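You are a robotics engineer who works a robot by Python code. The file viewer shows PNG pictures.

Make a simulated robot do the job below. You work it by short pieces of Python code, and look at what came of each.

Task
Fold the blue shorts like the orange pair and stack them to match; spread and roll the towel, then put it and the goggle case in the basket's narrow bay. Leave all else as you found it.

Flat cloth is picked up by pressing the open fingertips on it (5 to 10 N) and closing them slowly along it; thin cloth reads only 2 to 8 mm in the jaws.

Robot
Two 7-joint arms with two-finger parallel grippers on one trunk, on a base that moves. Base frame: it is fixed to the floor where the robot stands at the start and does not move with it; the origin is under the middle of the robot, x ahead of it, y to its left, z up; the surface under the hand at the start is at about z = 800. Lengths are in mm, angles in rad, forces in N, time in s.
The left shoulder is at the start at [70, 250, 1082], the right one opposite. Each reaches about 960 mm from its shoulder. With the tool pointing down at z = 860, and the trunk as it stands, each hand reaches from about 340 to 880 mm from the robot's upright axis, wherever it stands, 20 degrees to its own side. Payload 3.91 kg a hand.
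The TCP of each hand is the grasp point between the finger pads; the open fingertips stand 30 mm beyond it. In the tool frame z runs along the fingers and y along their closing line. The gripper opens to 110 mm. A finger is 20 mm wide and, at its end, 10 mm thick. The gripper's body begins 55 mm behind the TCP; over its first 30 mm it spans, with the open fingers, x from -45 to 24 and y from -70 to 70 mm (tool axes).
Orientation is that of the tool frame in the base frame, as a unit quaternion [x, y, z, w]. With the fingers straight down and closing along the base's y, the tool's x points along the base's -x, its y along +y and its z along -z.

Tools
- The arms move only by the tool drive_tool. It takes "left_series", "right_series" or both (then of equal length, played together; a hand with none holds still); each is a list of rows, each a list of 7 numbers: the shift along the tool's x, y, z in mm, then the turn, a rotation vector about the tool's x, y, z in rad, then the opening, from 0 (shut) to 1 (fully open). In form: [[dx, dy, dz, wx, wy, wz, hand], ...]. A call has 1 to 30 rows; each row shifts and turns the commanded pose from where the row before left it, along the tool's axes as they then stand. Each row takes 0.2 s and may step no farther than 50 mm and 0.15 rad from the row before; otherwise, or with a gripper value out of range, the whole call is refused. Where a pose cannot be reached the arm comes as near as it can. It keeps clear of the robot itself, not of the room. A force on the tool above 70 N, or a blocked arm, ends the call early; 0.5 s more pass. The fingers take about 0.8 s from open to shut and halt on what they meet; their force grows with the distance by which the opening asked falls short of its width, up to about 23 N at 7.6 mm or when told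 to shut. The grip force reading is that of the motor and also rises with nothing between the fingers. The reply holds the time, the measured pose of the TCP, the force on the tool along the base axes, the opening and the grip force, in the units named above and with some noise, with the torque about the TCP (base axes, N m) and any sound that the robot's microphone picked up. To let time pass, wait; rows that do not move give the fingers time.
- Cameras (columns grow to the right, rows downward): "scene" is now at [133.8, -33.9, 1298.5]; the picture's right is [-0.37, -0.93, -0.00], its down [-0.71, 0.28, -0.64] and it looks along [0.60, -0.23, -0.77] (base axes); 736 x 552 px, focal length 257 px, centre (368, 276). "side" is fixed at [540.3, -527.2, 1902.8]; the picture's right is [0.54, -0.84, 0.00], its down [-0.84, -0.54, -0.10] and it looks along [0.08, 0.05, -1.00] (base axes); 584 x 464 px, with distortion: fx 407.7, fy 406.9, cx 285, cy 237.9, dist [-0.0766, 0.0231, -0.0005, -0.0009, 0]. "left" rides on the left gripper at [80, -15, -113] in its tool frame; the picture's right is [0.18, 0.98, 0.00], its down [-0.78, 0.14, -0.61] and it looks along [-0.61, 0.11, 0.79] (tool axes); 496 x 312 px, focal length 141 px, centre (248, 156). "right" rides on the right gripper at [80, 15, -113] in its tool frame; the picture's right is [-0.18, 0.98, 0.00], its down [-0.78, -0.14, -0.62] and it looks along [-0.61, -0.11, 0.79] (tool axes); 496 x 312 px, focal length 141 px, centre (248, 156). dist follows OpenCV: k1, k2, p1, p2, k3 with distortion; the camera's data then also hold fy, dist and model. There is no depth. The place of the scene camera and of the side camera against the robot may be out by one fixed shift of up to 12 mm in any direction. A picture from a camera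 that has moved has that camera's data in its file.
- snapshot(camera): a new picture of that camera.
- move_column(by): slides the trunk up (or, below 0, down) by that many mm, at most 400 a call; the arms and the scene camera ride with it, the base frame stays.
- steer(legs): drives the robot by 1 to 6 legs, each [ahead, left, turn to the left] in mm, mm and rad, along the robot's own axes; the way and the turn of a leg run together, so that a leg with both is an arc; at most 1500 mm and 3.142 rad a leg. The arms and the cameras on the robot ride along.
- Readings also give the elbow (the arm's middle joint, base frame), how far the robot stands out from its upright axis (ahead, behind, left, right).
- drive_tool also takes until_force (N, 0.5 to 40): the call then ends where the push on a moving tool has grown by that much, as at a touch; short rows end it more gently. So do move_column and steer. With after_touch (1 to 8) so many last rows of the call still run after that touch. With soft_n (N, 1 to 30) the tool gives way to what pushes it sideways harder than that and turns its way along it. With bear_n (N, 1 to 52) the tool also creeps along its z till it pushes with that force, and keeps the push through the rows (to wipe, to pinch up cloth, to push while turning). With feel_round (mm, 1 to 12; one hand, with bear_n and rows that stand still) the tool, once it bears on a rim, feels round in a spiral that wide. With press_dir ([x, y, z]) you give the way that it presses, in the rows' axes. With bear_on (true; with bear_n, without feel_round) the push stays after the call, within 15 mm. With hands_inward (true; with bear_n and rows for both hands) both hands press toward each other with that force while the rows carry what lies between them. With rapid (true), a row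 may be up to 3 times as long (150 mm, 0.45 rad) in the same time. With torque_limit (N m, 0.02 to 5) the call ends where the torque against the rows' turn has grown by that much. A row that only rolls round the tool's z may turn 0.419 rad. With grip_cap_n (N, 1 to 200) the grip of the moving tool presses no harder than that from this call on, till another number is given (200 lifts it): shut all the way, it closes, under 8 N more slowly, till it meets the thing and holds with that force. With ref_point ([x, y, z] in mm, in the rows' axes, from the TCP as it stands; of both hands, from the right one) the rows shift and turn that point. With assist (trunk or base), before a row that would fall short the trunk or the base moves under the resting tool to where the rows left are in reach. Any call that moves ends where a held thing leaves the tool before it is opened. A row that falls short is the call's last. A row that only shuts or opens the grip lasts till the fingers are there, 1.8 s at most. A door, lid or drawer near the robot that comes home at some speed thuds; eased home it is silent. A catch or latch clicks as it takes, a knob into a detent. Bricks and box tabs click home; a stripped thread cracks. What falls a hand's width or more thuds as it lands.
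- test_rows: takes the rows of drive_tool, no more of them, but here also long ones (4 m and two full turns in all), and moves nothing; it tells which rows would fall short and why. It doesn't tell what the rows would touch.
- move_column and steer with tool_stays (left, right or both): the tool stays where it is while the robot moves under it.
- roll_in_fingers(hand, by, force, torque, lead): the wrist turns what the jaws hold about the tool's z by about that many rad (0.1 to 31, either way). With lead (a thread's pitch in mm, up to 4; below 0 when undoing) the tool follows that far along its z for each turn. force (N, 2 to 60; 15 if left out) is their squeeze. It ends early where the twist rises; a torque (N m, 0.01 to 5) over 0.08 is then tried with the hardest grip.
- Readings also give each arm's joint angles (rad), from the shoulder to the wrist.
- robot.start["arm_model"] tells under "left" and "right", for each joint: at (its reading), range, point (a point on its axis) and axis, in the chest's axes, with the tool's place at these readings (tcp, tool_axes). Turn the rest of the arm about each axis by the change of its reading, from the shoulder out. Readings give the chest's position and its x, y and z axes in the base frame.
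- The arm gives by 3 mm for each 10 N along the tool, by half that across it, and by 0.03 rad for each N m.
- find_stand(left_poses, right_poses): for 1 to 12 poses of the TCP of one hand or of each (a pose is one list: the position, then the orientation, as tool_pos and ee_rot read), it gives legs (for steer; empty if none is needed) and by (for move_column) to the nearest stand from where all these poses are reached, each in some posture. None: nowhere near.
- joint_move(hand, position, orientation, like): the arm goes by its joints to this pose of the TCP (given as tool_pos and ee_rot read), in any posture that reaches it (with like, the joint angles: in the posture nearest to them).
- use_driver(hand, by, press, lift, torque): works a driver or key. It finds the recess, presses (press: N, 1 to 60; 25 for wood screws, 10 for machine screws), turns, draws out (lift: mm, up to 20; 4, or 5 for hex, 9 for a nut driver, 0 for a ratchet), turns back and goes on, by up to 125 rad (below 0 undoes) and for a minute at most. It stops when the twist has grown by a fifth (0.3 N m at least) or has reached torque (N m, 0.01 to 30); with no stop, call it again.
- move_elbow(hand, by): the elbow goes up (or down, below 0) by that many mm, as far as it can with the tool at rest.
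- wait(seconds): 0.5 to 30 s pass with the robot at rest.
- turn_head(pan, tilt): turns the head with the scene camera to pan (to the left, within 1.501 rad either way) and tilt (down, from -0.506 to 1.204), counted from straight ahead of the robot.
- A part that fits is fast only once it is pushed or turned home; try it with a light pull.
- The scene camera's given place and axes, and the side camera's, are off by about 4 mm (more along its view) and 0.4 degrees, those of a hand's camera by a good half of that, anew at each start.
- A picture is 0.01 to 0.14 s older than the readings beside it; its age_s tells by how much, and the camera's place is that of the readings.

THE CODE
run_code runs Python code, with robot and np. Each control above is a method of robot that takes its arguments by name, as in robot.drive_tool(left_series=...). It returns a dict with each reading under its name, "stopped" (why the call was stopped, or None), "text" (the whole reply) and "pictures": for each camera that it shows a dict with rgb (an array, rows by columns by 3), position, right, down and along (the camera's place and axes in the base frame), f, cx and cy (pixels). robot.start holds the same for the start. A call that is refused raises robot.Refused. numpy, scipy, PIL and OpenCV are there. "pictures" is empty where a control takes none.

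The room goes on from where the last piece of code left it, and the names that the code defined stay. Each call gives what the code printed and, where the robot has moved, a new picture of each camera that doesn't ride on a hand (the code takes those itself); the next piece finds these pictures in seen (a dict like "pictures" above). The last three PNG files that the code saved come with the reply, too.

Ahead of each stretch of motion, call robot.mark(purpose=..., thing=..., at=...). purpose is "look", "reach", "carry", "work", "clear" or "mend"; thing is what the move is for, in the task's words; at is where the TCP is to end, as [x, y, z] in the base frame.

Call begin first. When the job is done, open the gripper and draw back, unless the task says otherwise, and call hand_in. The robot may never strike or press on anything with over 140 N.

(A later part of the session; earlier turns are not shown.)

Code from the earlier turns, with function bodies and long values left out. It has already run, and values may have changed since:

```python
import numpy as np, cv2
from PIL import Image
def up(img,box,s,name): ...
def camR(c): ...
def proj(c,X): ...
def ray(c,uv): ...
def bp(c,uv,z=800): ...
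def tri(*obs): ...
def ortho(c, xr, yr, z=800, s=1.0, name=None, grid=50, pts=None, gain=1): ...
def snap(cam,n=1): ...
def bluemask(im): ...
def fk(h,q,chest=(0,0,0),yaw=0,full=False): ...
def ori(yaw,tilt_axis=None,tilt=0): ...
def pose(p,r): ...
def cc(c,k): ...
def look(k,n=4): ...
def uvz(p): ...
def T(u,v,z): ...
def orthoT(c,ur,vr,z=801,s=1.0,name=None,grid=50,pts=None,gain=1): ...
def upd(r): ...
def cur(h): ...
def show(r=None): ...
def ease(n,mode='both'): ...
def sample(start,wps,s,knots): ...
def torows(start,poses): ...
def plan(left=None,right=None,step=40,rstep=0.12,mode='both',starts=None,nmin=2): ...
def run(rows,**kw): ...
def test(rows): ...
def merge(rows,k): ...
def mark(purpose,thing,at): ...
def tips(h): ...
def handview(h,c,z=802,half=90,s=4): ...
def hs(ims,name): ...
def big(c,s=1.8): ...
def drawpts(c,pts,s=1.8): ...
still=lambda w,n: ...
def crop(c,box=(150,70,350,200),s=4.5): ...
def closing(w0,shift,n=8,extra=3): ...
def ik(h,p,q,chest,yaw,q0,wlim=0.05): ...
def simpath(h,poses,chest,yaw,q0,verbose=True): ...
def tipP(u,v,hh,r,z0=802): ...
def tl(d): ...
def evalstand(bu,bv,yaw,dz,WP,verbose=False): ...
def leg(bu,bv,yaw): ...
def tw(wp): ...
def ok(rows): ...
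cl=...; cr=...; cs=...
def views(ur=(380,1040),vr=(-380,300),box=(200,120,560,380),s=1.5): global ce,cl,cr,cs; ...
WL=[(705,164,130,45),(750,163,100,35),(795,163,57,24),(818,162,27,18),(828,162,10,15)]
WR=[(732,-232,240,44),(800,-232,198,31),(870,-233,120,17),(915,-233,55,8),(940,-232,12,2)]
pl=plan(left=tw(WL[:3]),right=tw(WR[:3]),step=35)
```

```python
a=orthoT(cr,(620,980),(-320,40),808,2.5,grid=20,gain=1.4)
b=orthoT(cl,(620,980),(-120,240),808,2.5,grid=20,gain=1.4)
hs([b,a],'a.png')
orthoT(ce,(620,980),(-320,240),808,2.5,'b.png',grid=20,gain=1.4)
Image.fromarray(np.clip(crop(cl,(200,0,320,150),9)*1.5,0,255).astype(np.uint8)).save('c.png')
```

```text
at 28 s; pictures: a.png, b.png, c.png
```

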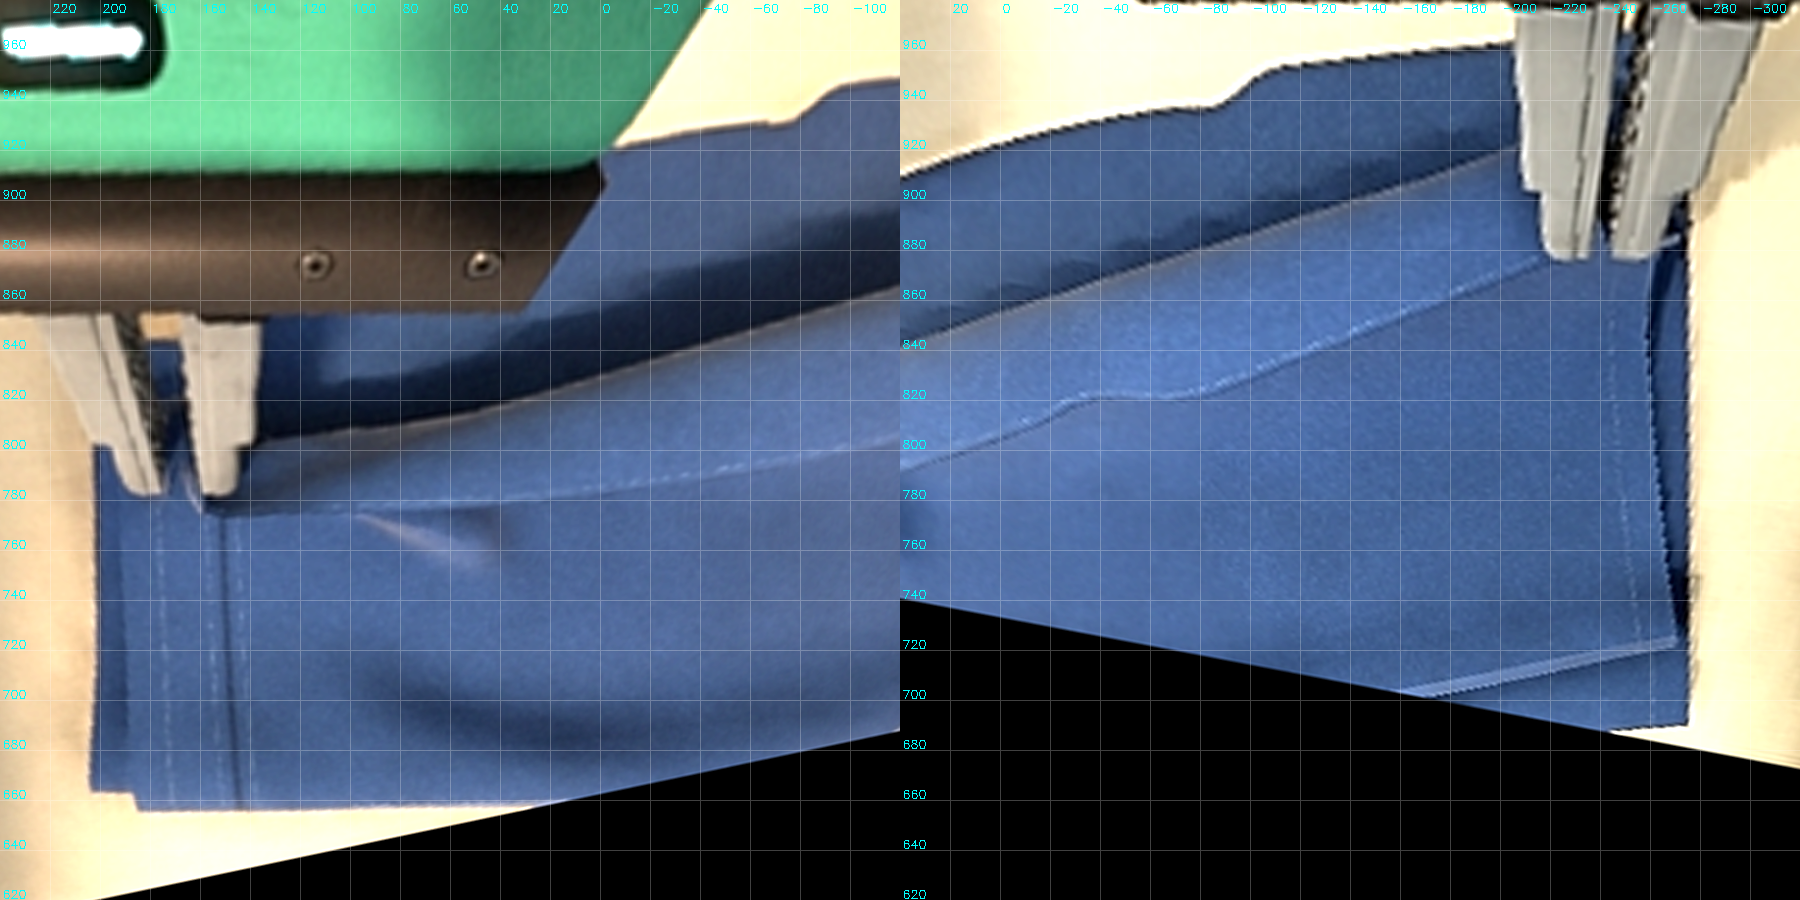

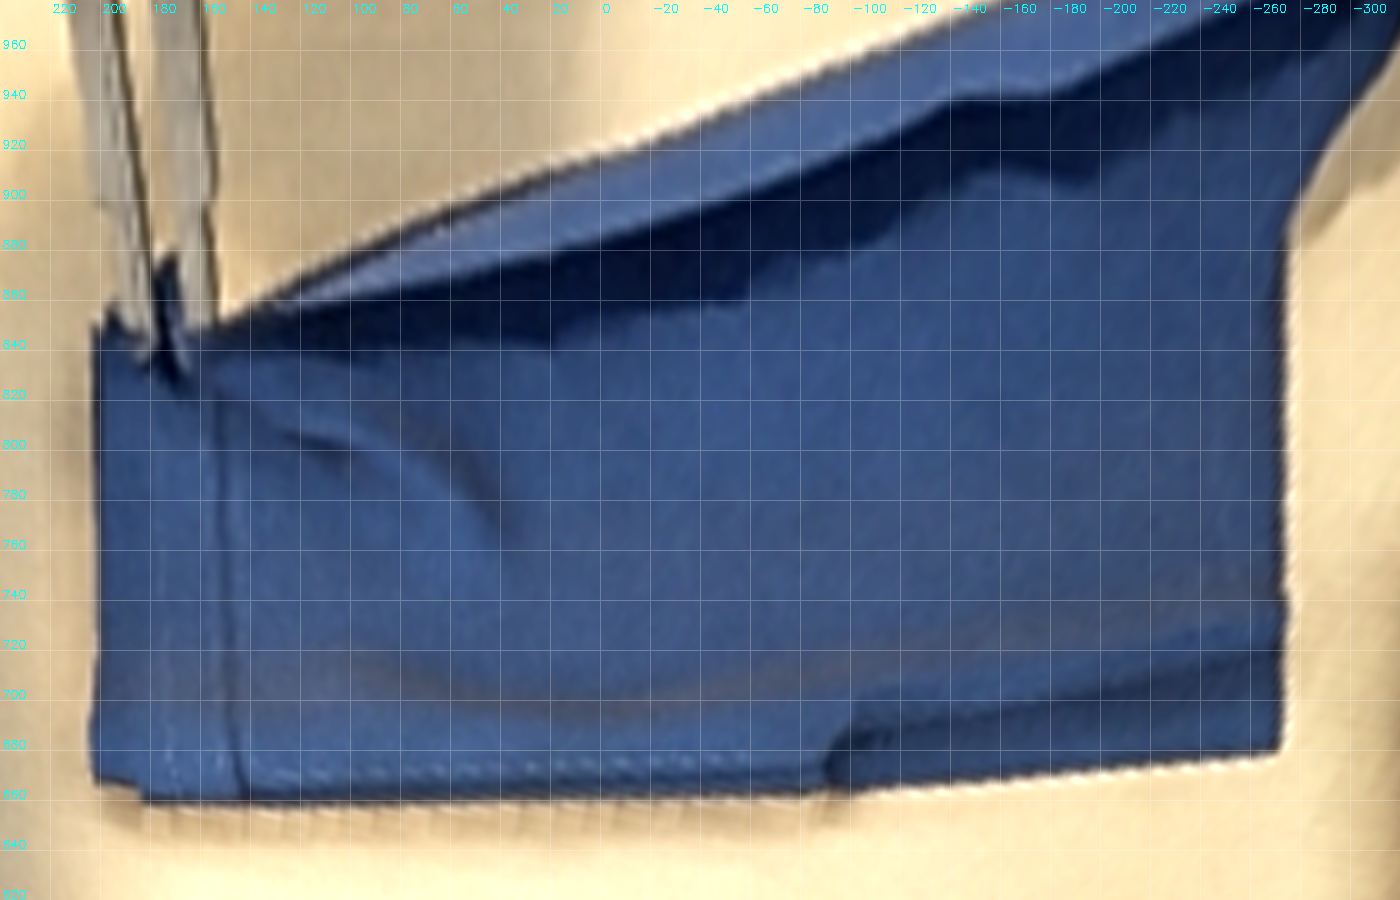

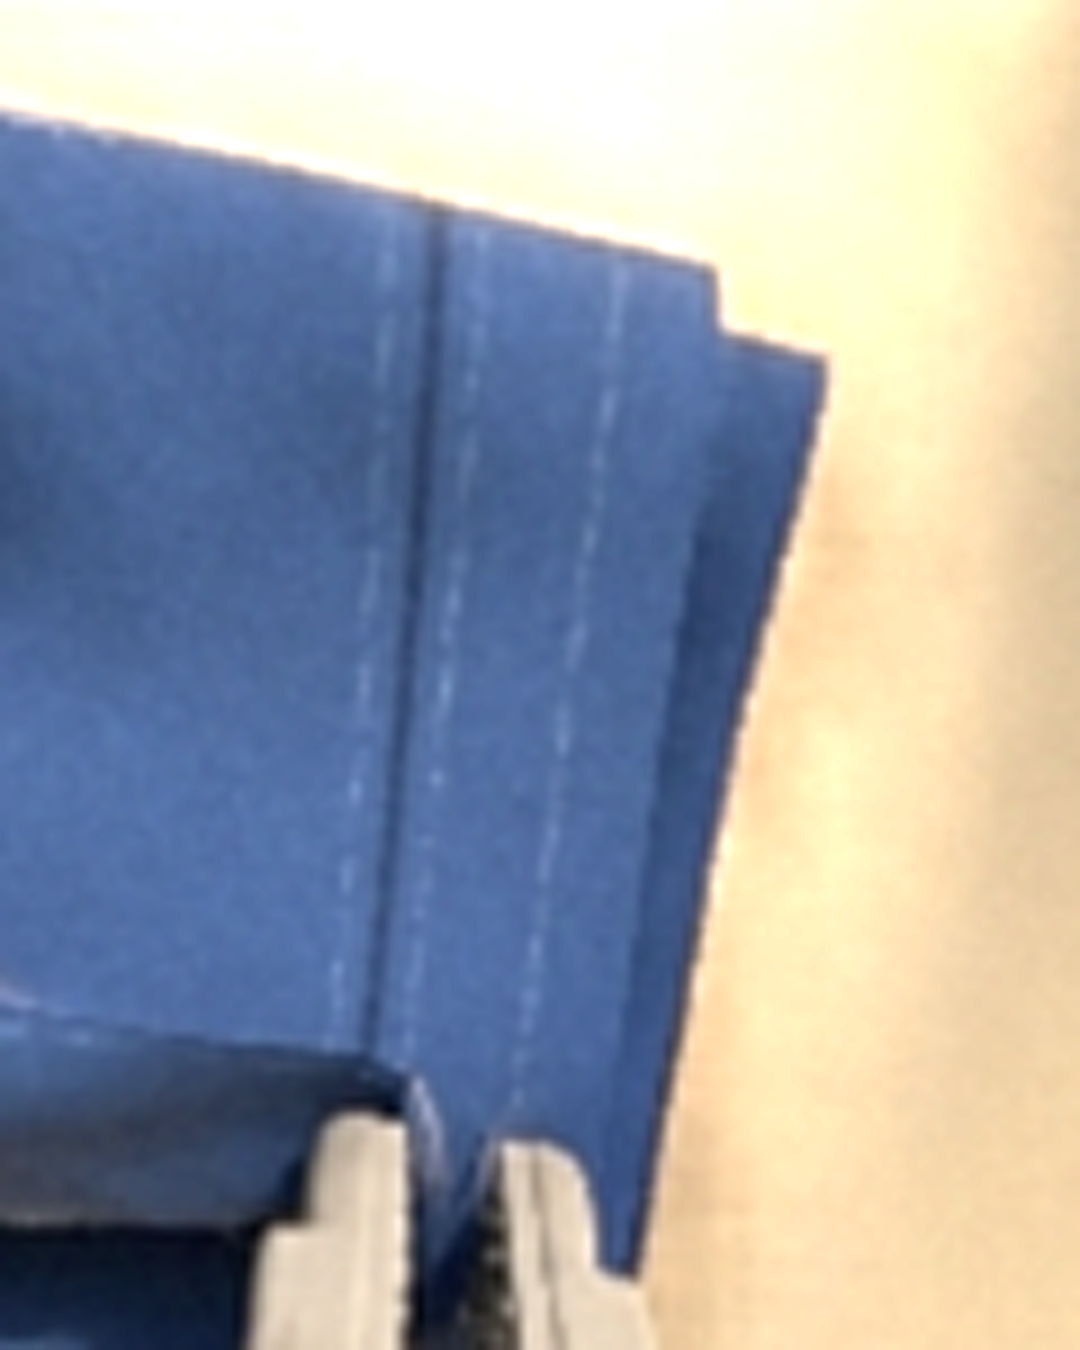

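```python
mark('mend','blue shorts',tipP(822,162,10,tl(18)))
pl=plan(left=tw([(738,163,95,24),(685,163,128,24)]),right=tw([(785,-232,180,19),(698,-232,233,21)]),step=42)
if ok(pl):
    r=run(pl); show(r); views()
```

```text
7 rows: every row is in reach
stopped: None
left uvz [697.3 163.7 956.6] z [-40.  -0. -91.] x [-91.  -0.  40.] w 10.2 gf 22.9 F [0.1, -1.5, 0.1] q [1.89, 0.18, -1.88, 1.48, -0.87, 1.58, -2.13] elb [ 571.3  470.2 1201.9]
right uvz [ 707.7 -230.6 1062. ] z [-35.   0. -94.] x [-94.   0.  35.] w 3.8 gf 9.1 F [-0.2, 2.1, -0.5] q [-0.43, 2.21, 0.45, 1.79, 2.33, -1.68, 0.62] elb [ 460.9 -428.2 1298. ]
base [179.1  97.1] 0.013 chest z 1082.2 t 30.0
at 32 s; pictures: scene, side, a.png, b.png, c.png
```

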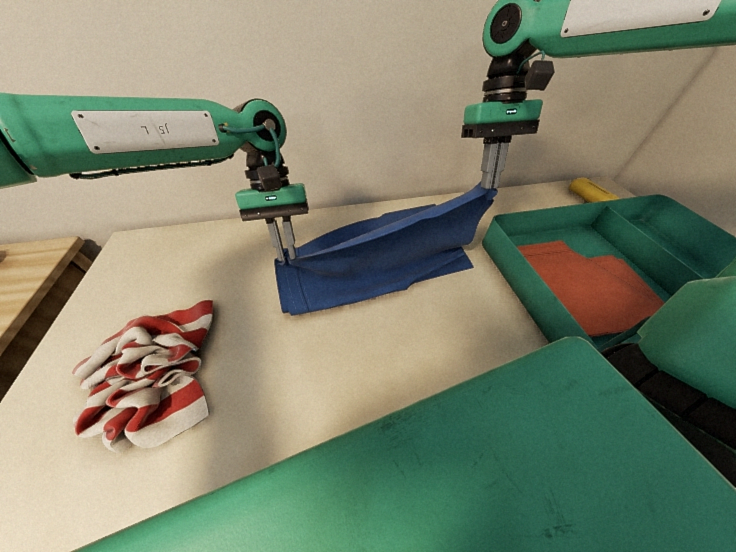

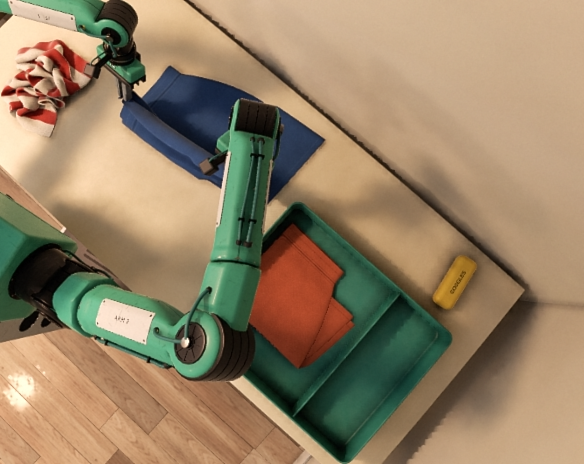

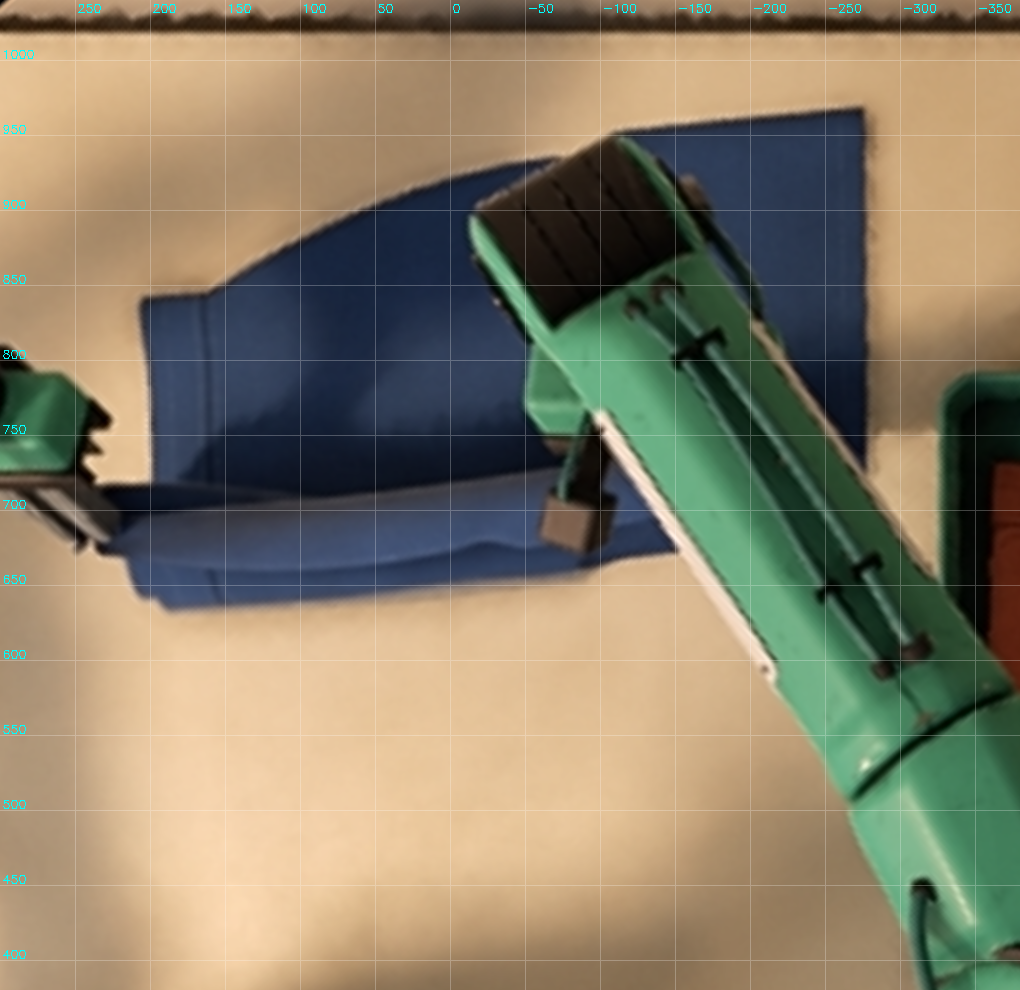

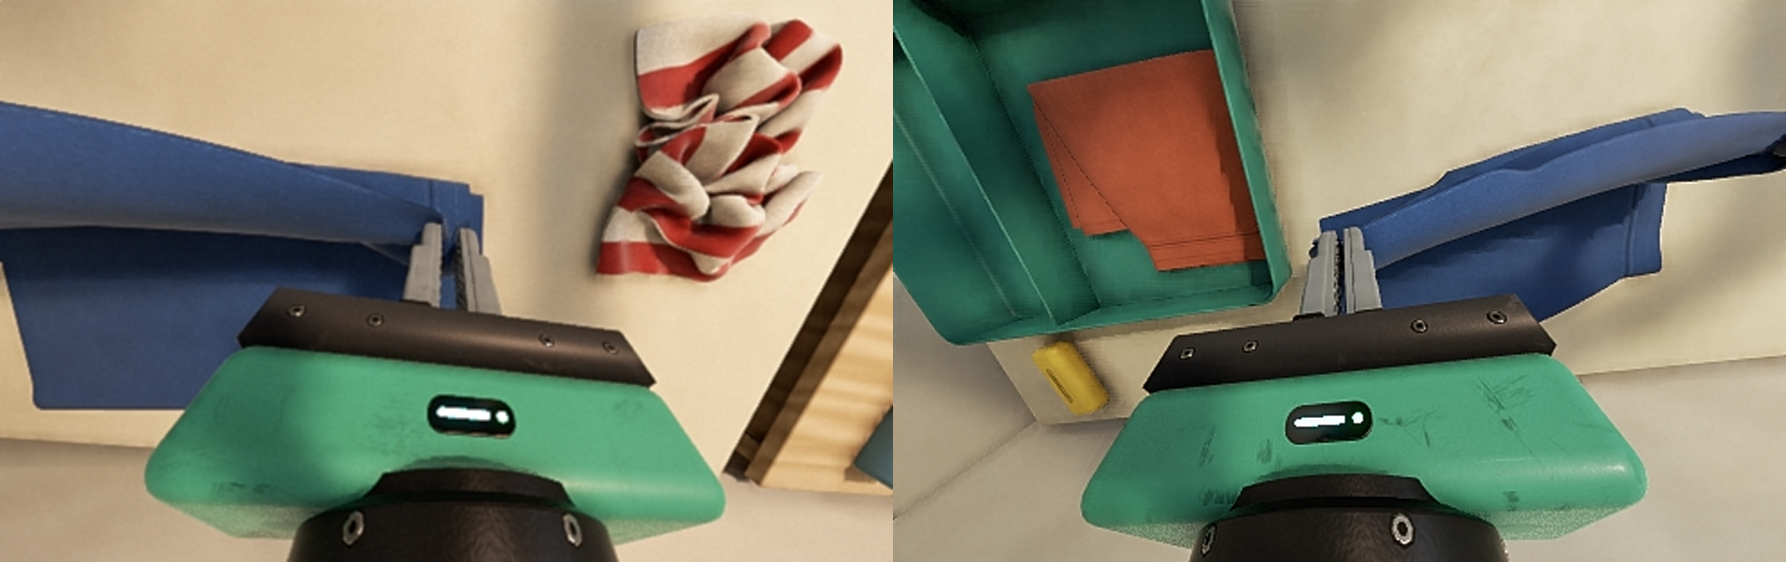

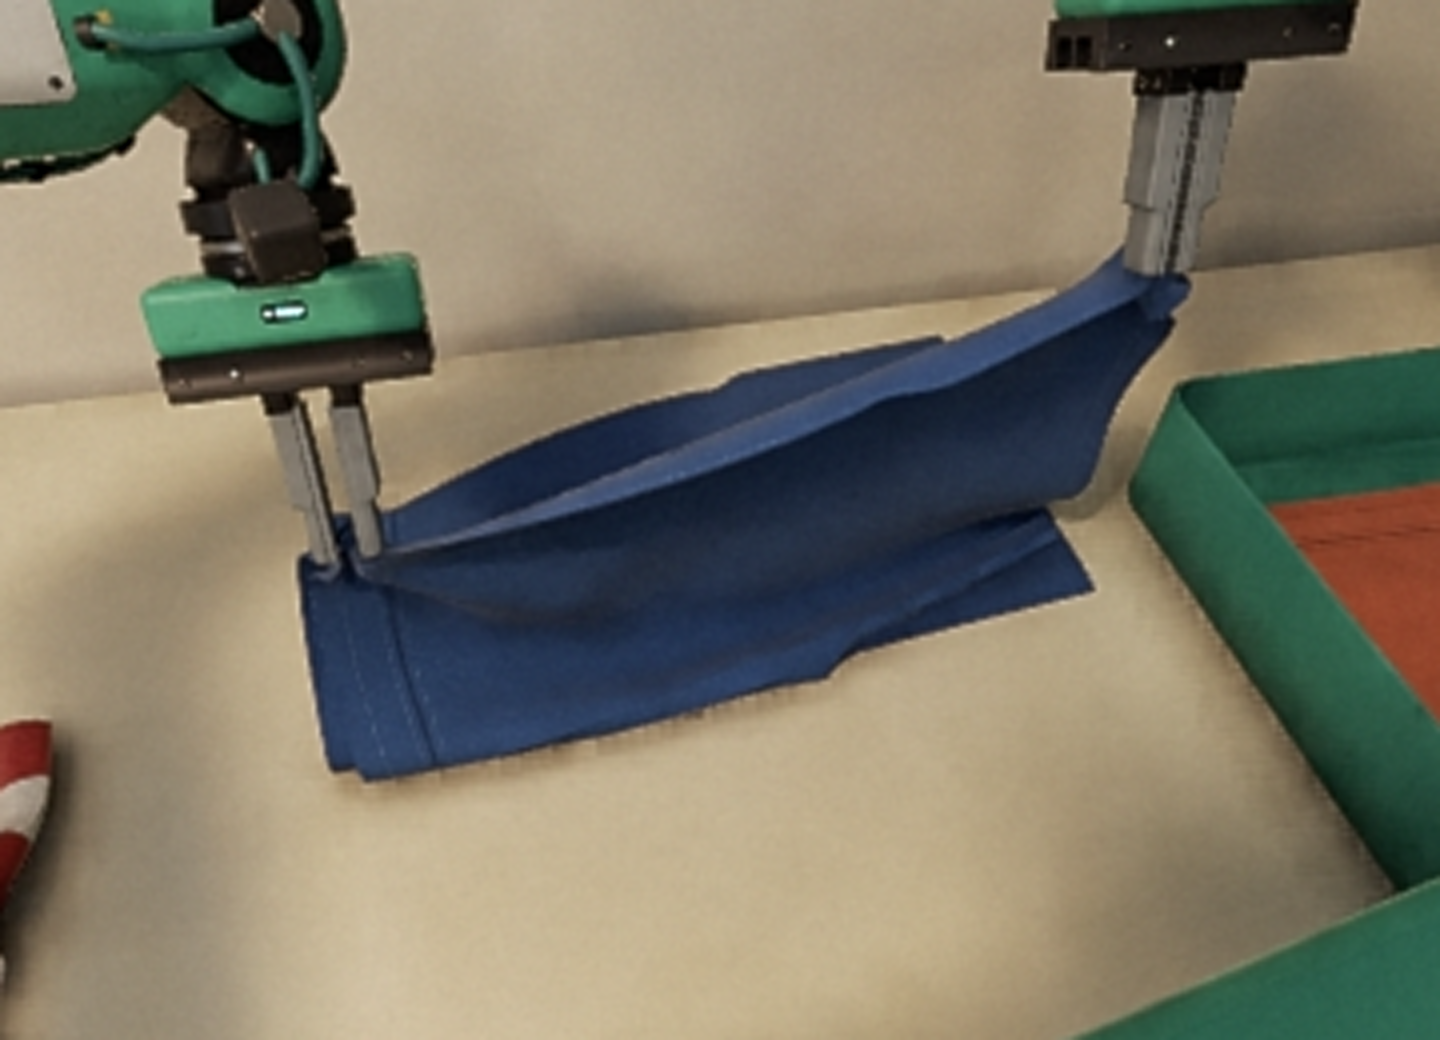

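```python
pl=plan(left=tw([(680,161,145,24)]),right=tw([(678,-224,275,21)]),step=25)
if ok(pl):
    r=run(pl); show(r); views()
```

```text
2 rows: every row is in reach
stopped: None
left uvz [691.1 160.7 975.3] z [-40.  -0. -91.] x [-91.  -0.  40.] w 10.1 gf 22.4 F [0.2, -0.9, -0.1] q [1.92, 0.18, -1.86, 1.49, -0.85, 1.6, -2.11] elb [ 568.4  470.7 1211. ]
right uvz [ 687.8 -223.4 1106.5] z [-36.  -0. -93.] x [-93.   0.  36.] w 3.7 gf 9.0 F [-0.2, 1.6, -0.6] q [-0.35, 2.23, 0.47, 1.8, 2.39, -1.77, 0.65] elb [ 443.4 -427.  1312.9]
base [179.1  97.1] 0.013 chest z 1082.3 t 33.0
at 35 s; pictures: scene, side, a.png, b.png, c.png
```

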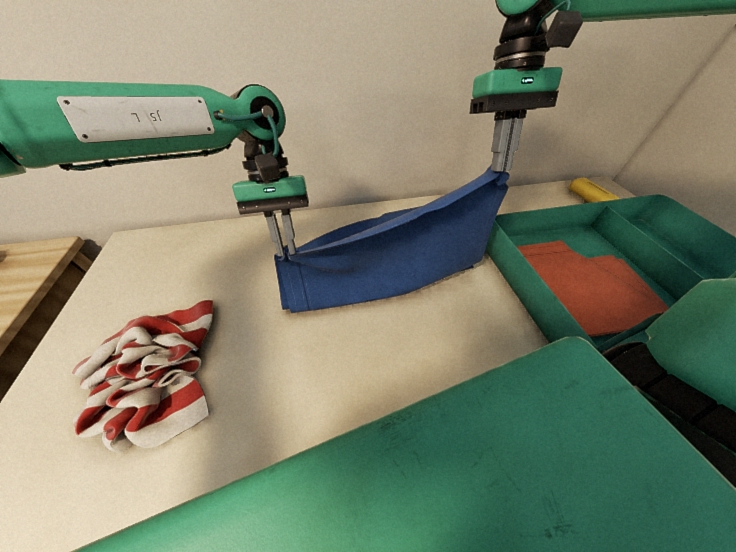

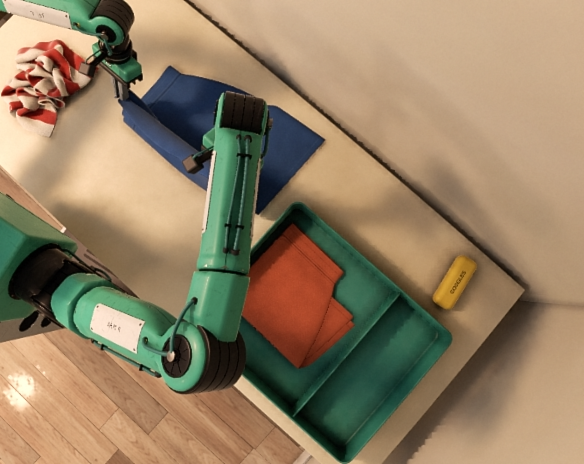

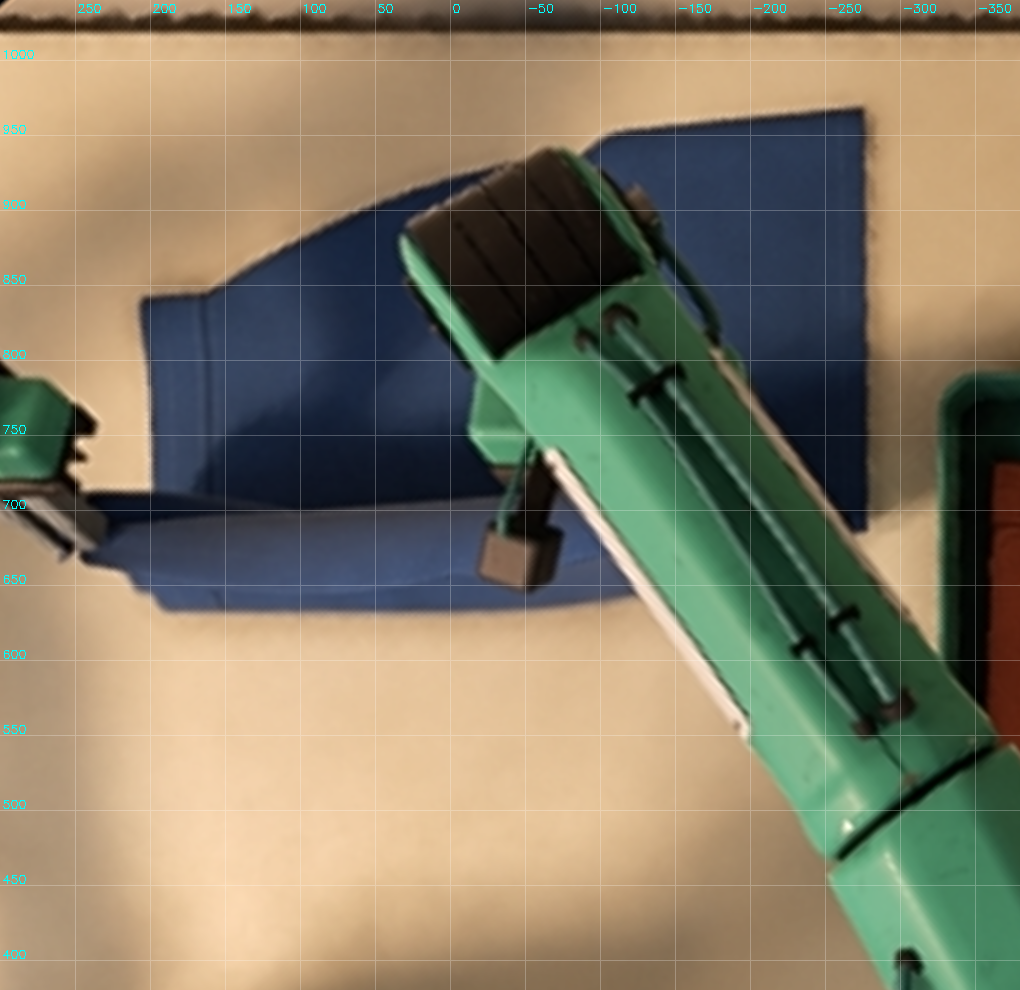

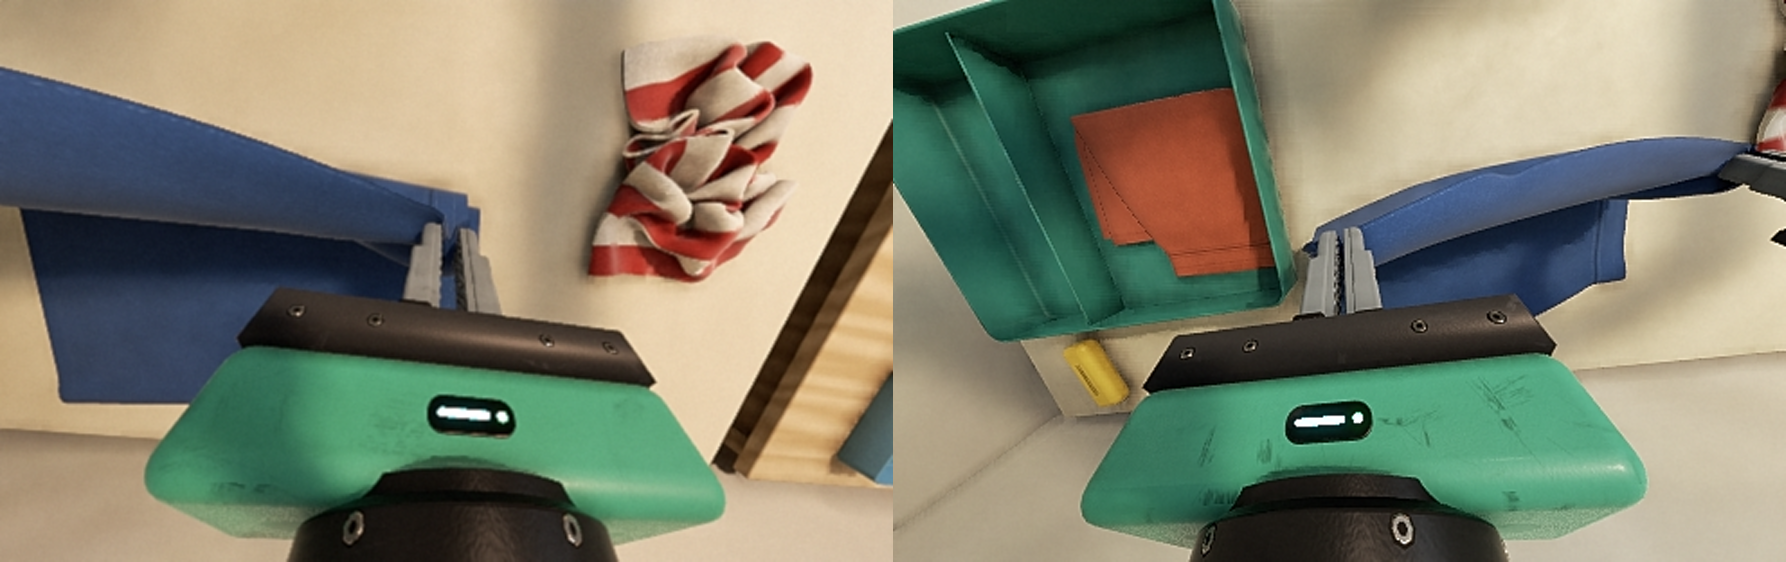

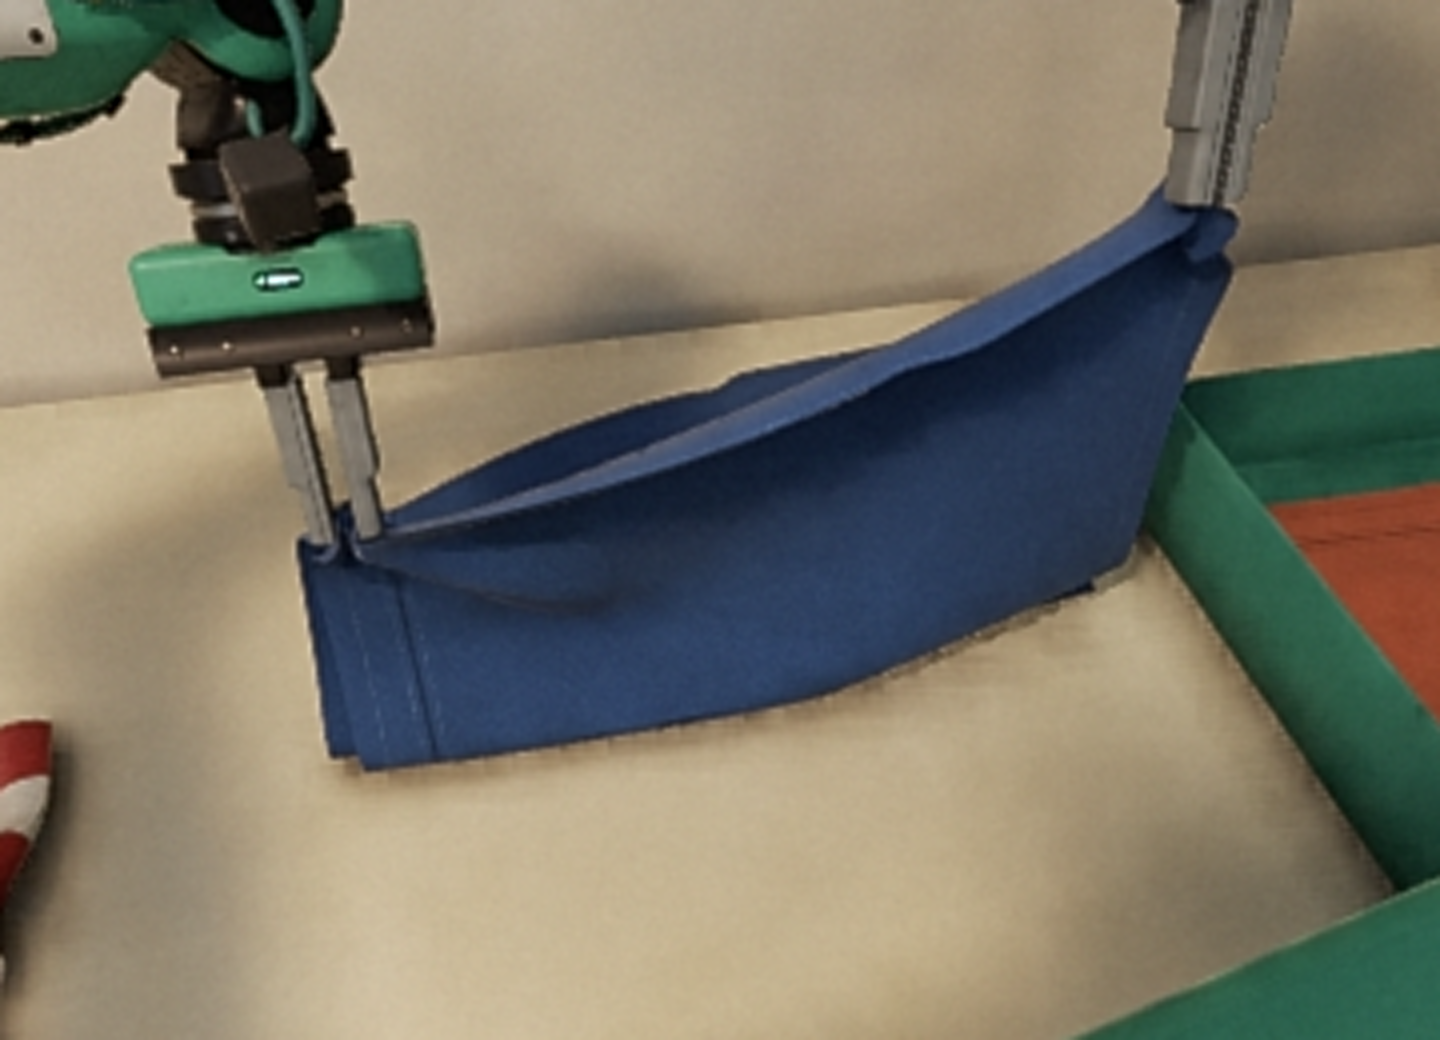

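```python
WL=[(694,162,122,24),(720,162,100,24),(768,162,58,22),(803,162,27,20),(820,162,12,18)]
WR=[(699,-228,238,20),(750,-229,192,18),(830,-230,116,13),(895,-230,54,7),(936,-228,14,2)]
mark('work','blue shorts',tw(WL)[-1][0])
pl=plan(left=tw(WL),right=tw(WR),step=32)
if ok(pl):
    r=run(pl); show(r); views()
```

```text
13 rows: every row is in reach
stopped: None
left uvz [829.9 160.8 842.2] z [-31.   1. -95.] x [-95.   0.  31.] w 10.3 gf 22.5 F [-0.1, -2.8, 1.6] q [1.66, -0.04, -1.95, 0.92, -1.06, 1.56, -2.44] elb [ 604.9  387.5 1111.1]
right uvz [ 936.5 -225.   847.1] z [  -4.    0. -100.] x [-100.   -1.    4.] w 3.8 gf 9.5 F [-2.1, 3.4, 3.3] q [-1.14, 2.45, 0.59, 1.21, 2.2, -1.13, 0.35] elb [ 621.2 -329.8 1199.1]
base [179.   97.1] 0.013 chest z 1083.2 t 38.3
at 38 s; pictures: scene, side, a.png, b.png, c.png
```

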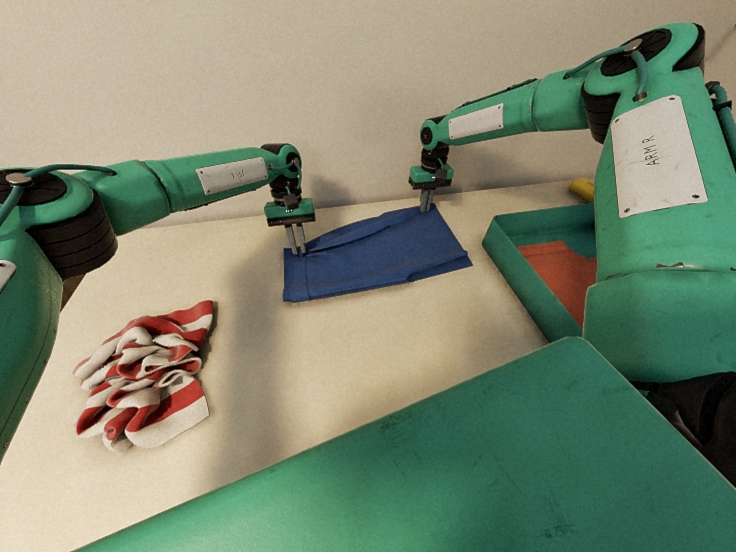

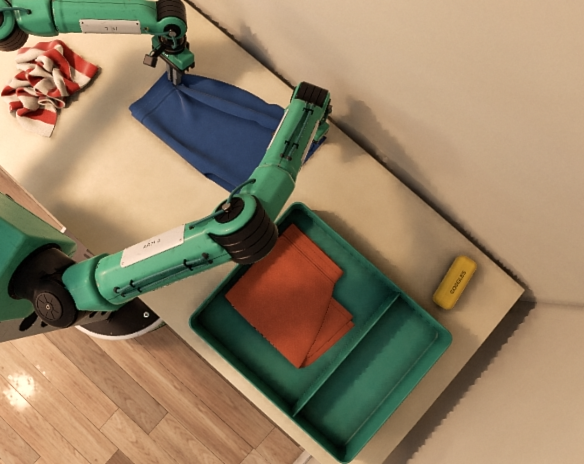

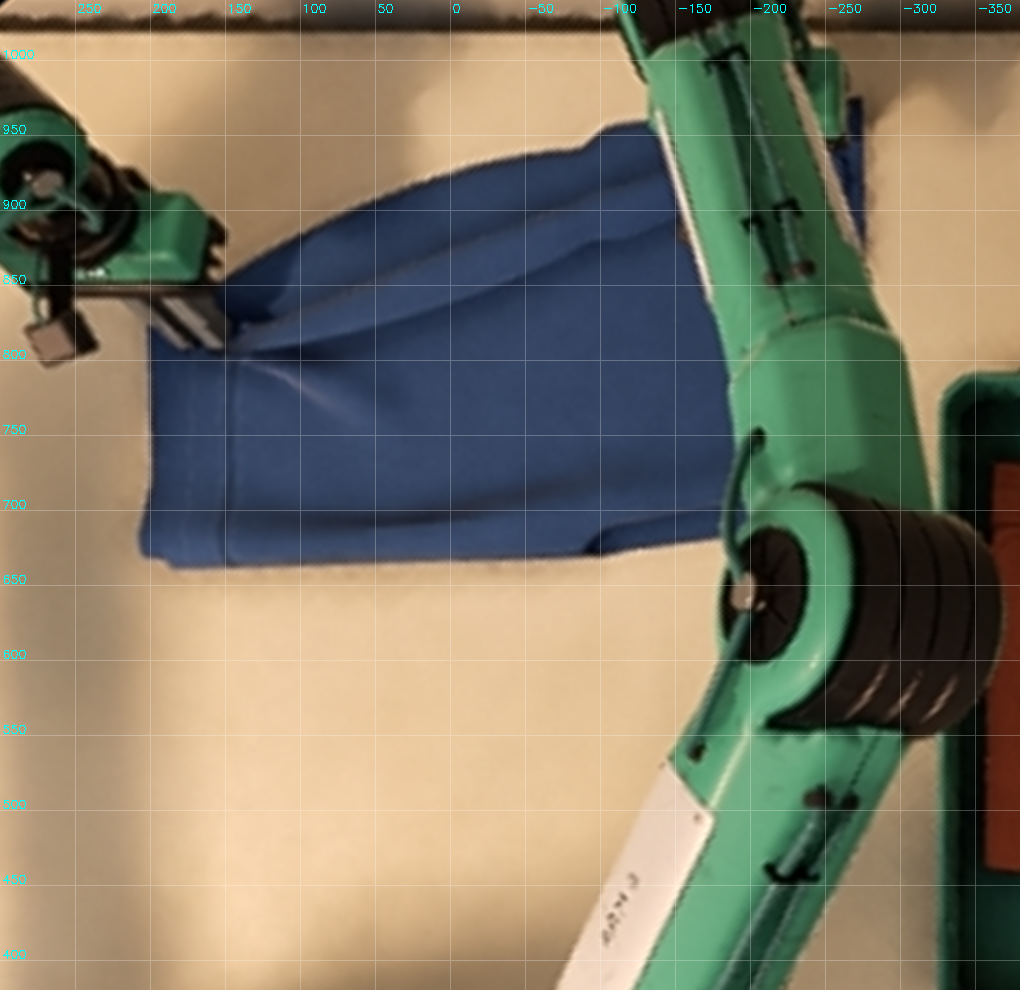

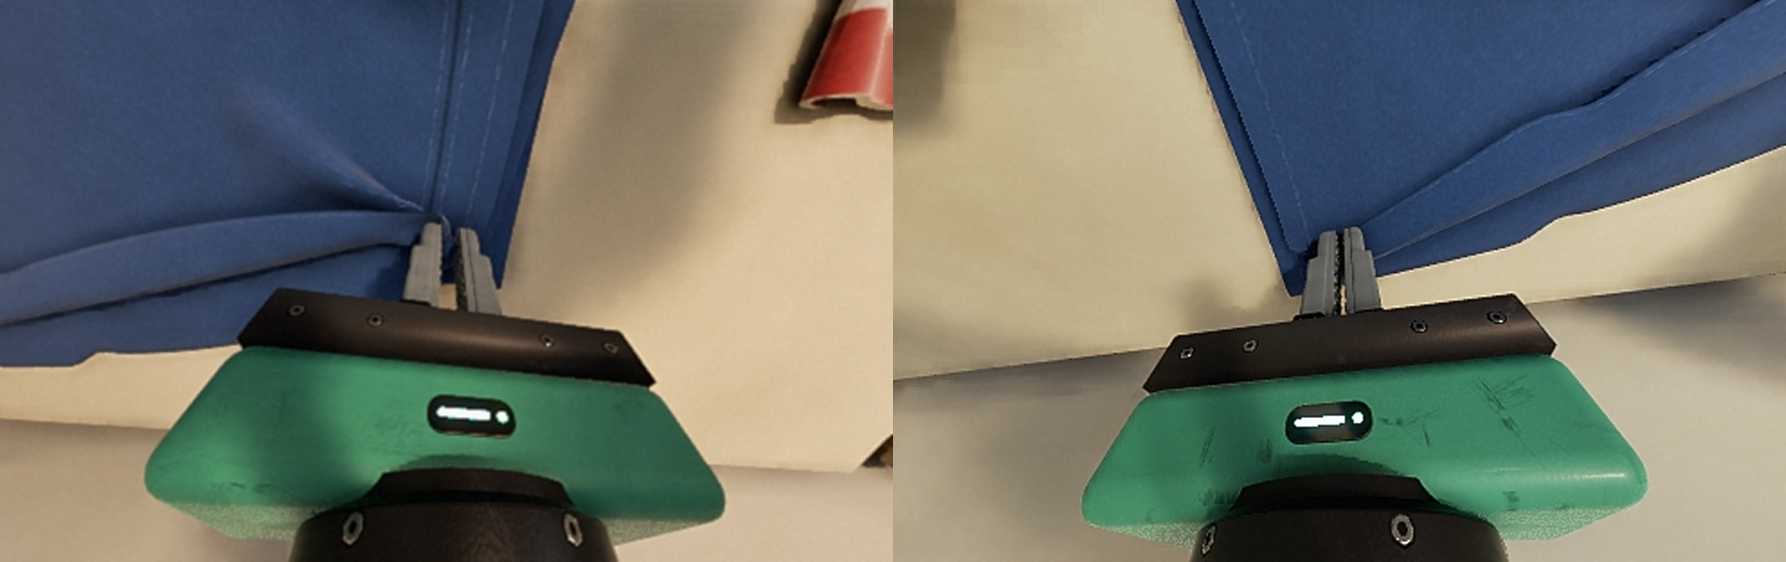

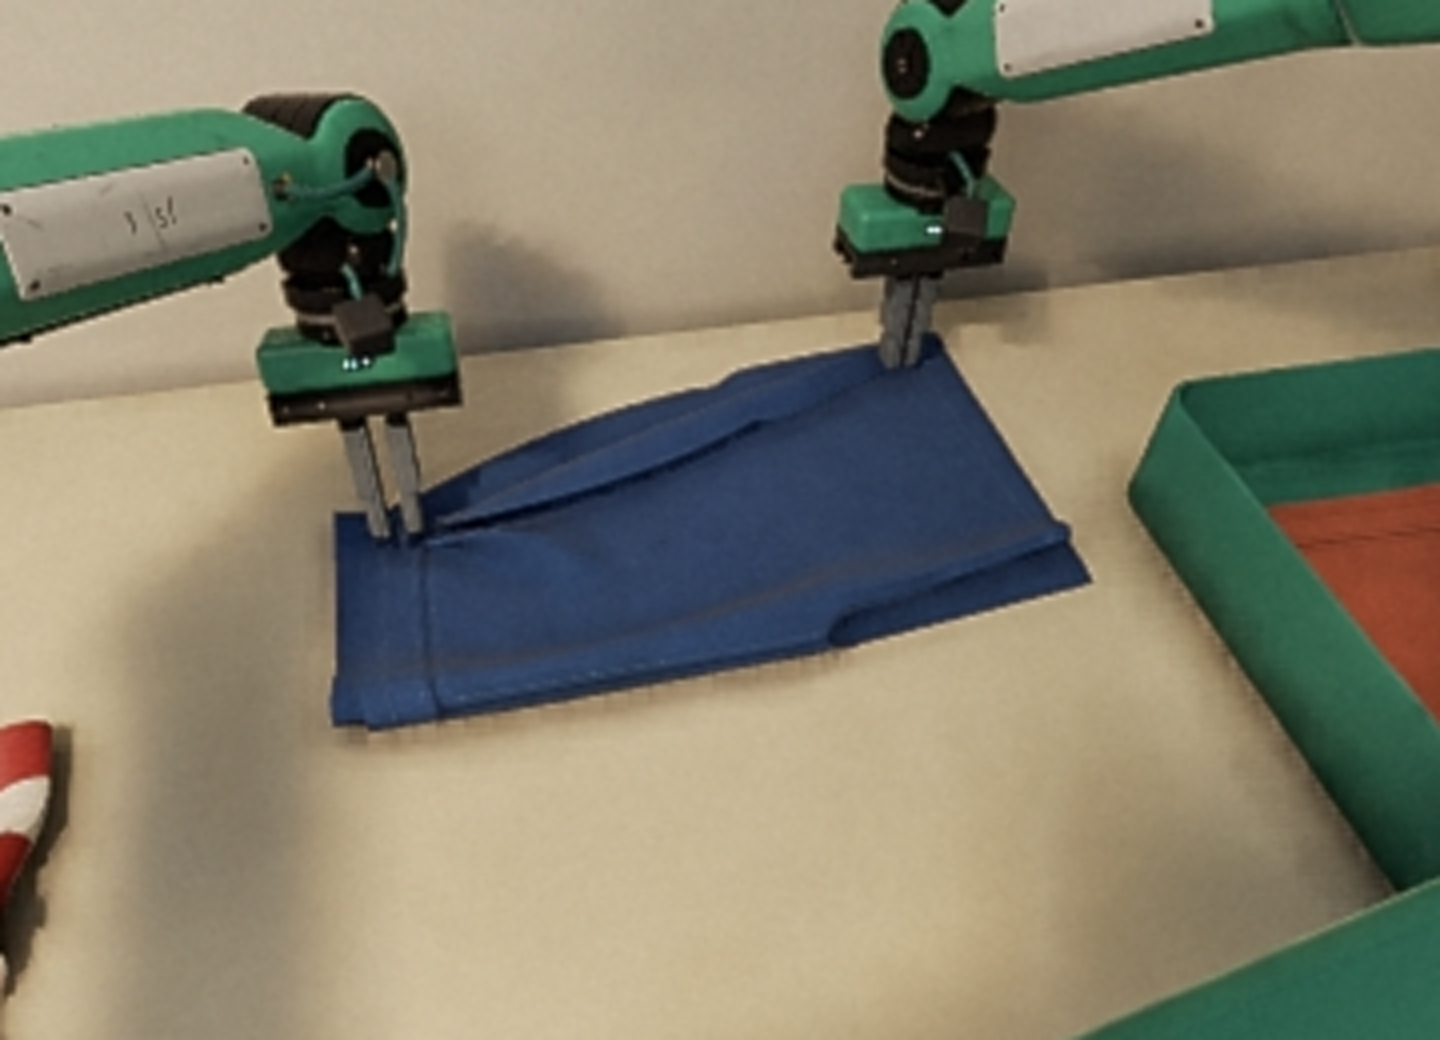

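```python
mark('clear','blue shorts',T(915,-215,920))
L0=cur('left');R0=cur('right')
pl=plan(left=[(L0[0]+T(0,4,3),L0[1],40),(L0[0]+T(-5,0,70),tl(10),60)],right=[(R0[0]+T(0,-4,3),R0[1],40),(R0[0]+T(-25,5,70),tl(0),60)],step=25)
pl={h:[[0,0,0,0,0,0,0.15],[0,0,0,0,0,0,0.3]]+[row[:6]+[max(row[6],0.36)] for row in v] for h,v in pl.items()}
if ok(pl):
    r=run(pl); show(r); views()
```

```text
7 rows: every row is in reach
stopped: None
left uvz [824.5 162.  912. ] z [-17.  -0. -99.] x [-99.  -0.  17.] w 61.1 gf 0.1 F [0.1, 0.2, 0.5] q [1.79, 0.05, -1.91, 1.12, -1.1, 1.49, -2.32] elb [ 593.2  422.  1165.1]
right uvz [ 912.  -221.5  915.7] z [   1.    0. -100.] x [-100.    1.   -1.] w 61.0 gf 0.1 F [0.1, -0.1, 0.1] q [-0.96, 2.4, 0.56, 1.37, 2.15, -1.16, 0.45] elb [ 586.4 -353.5 1242.7]
base [179.1  97.1] 0.013 chest z 1083.0 t 50.7
at 51 s; pictures: scene, side, a.png, b.png, c.png
```

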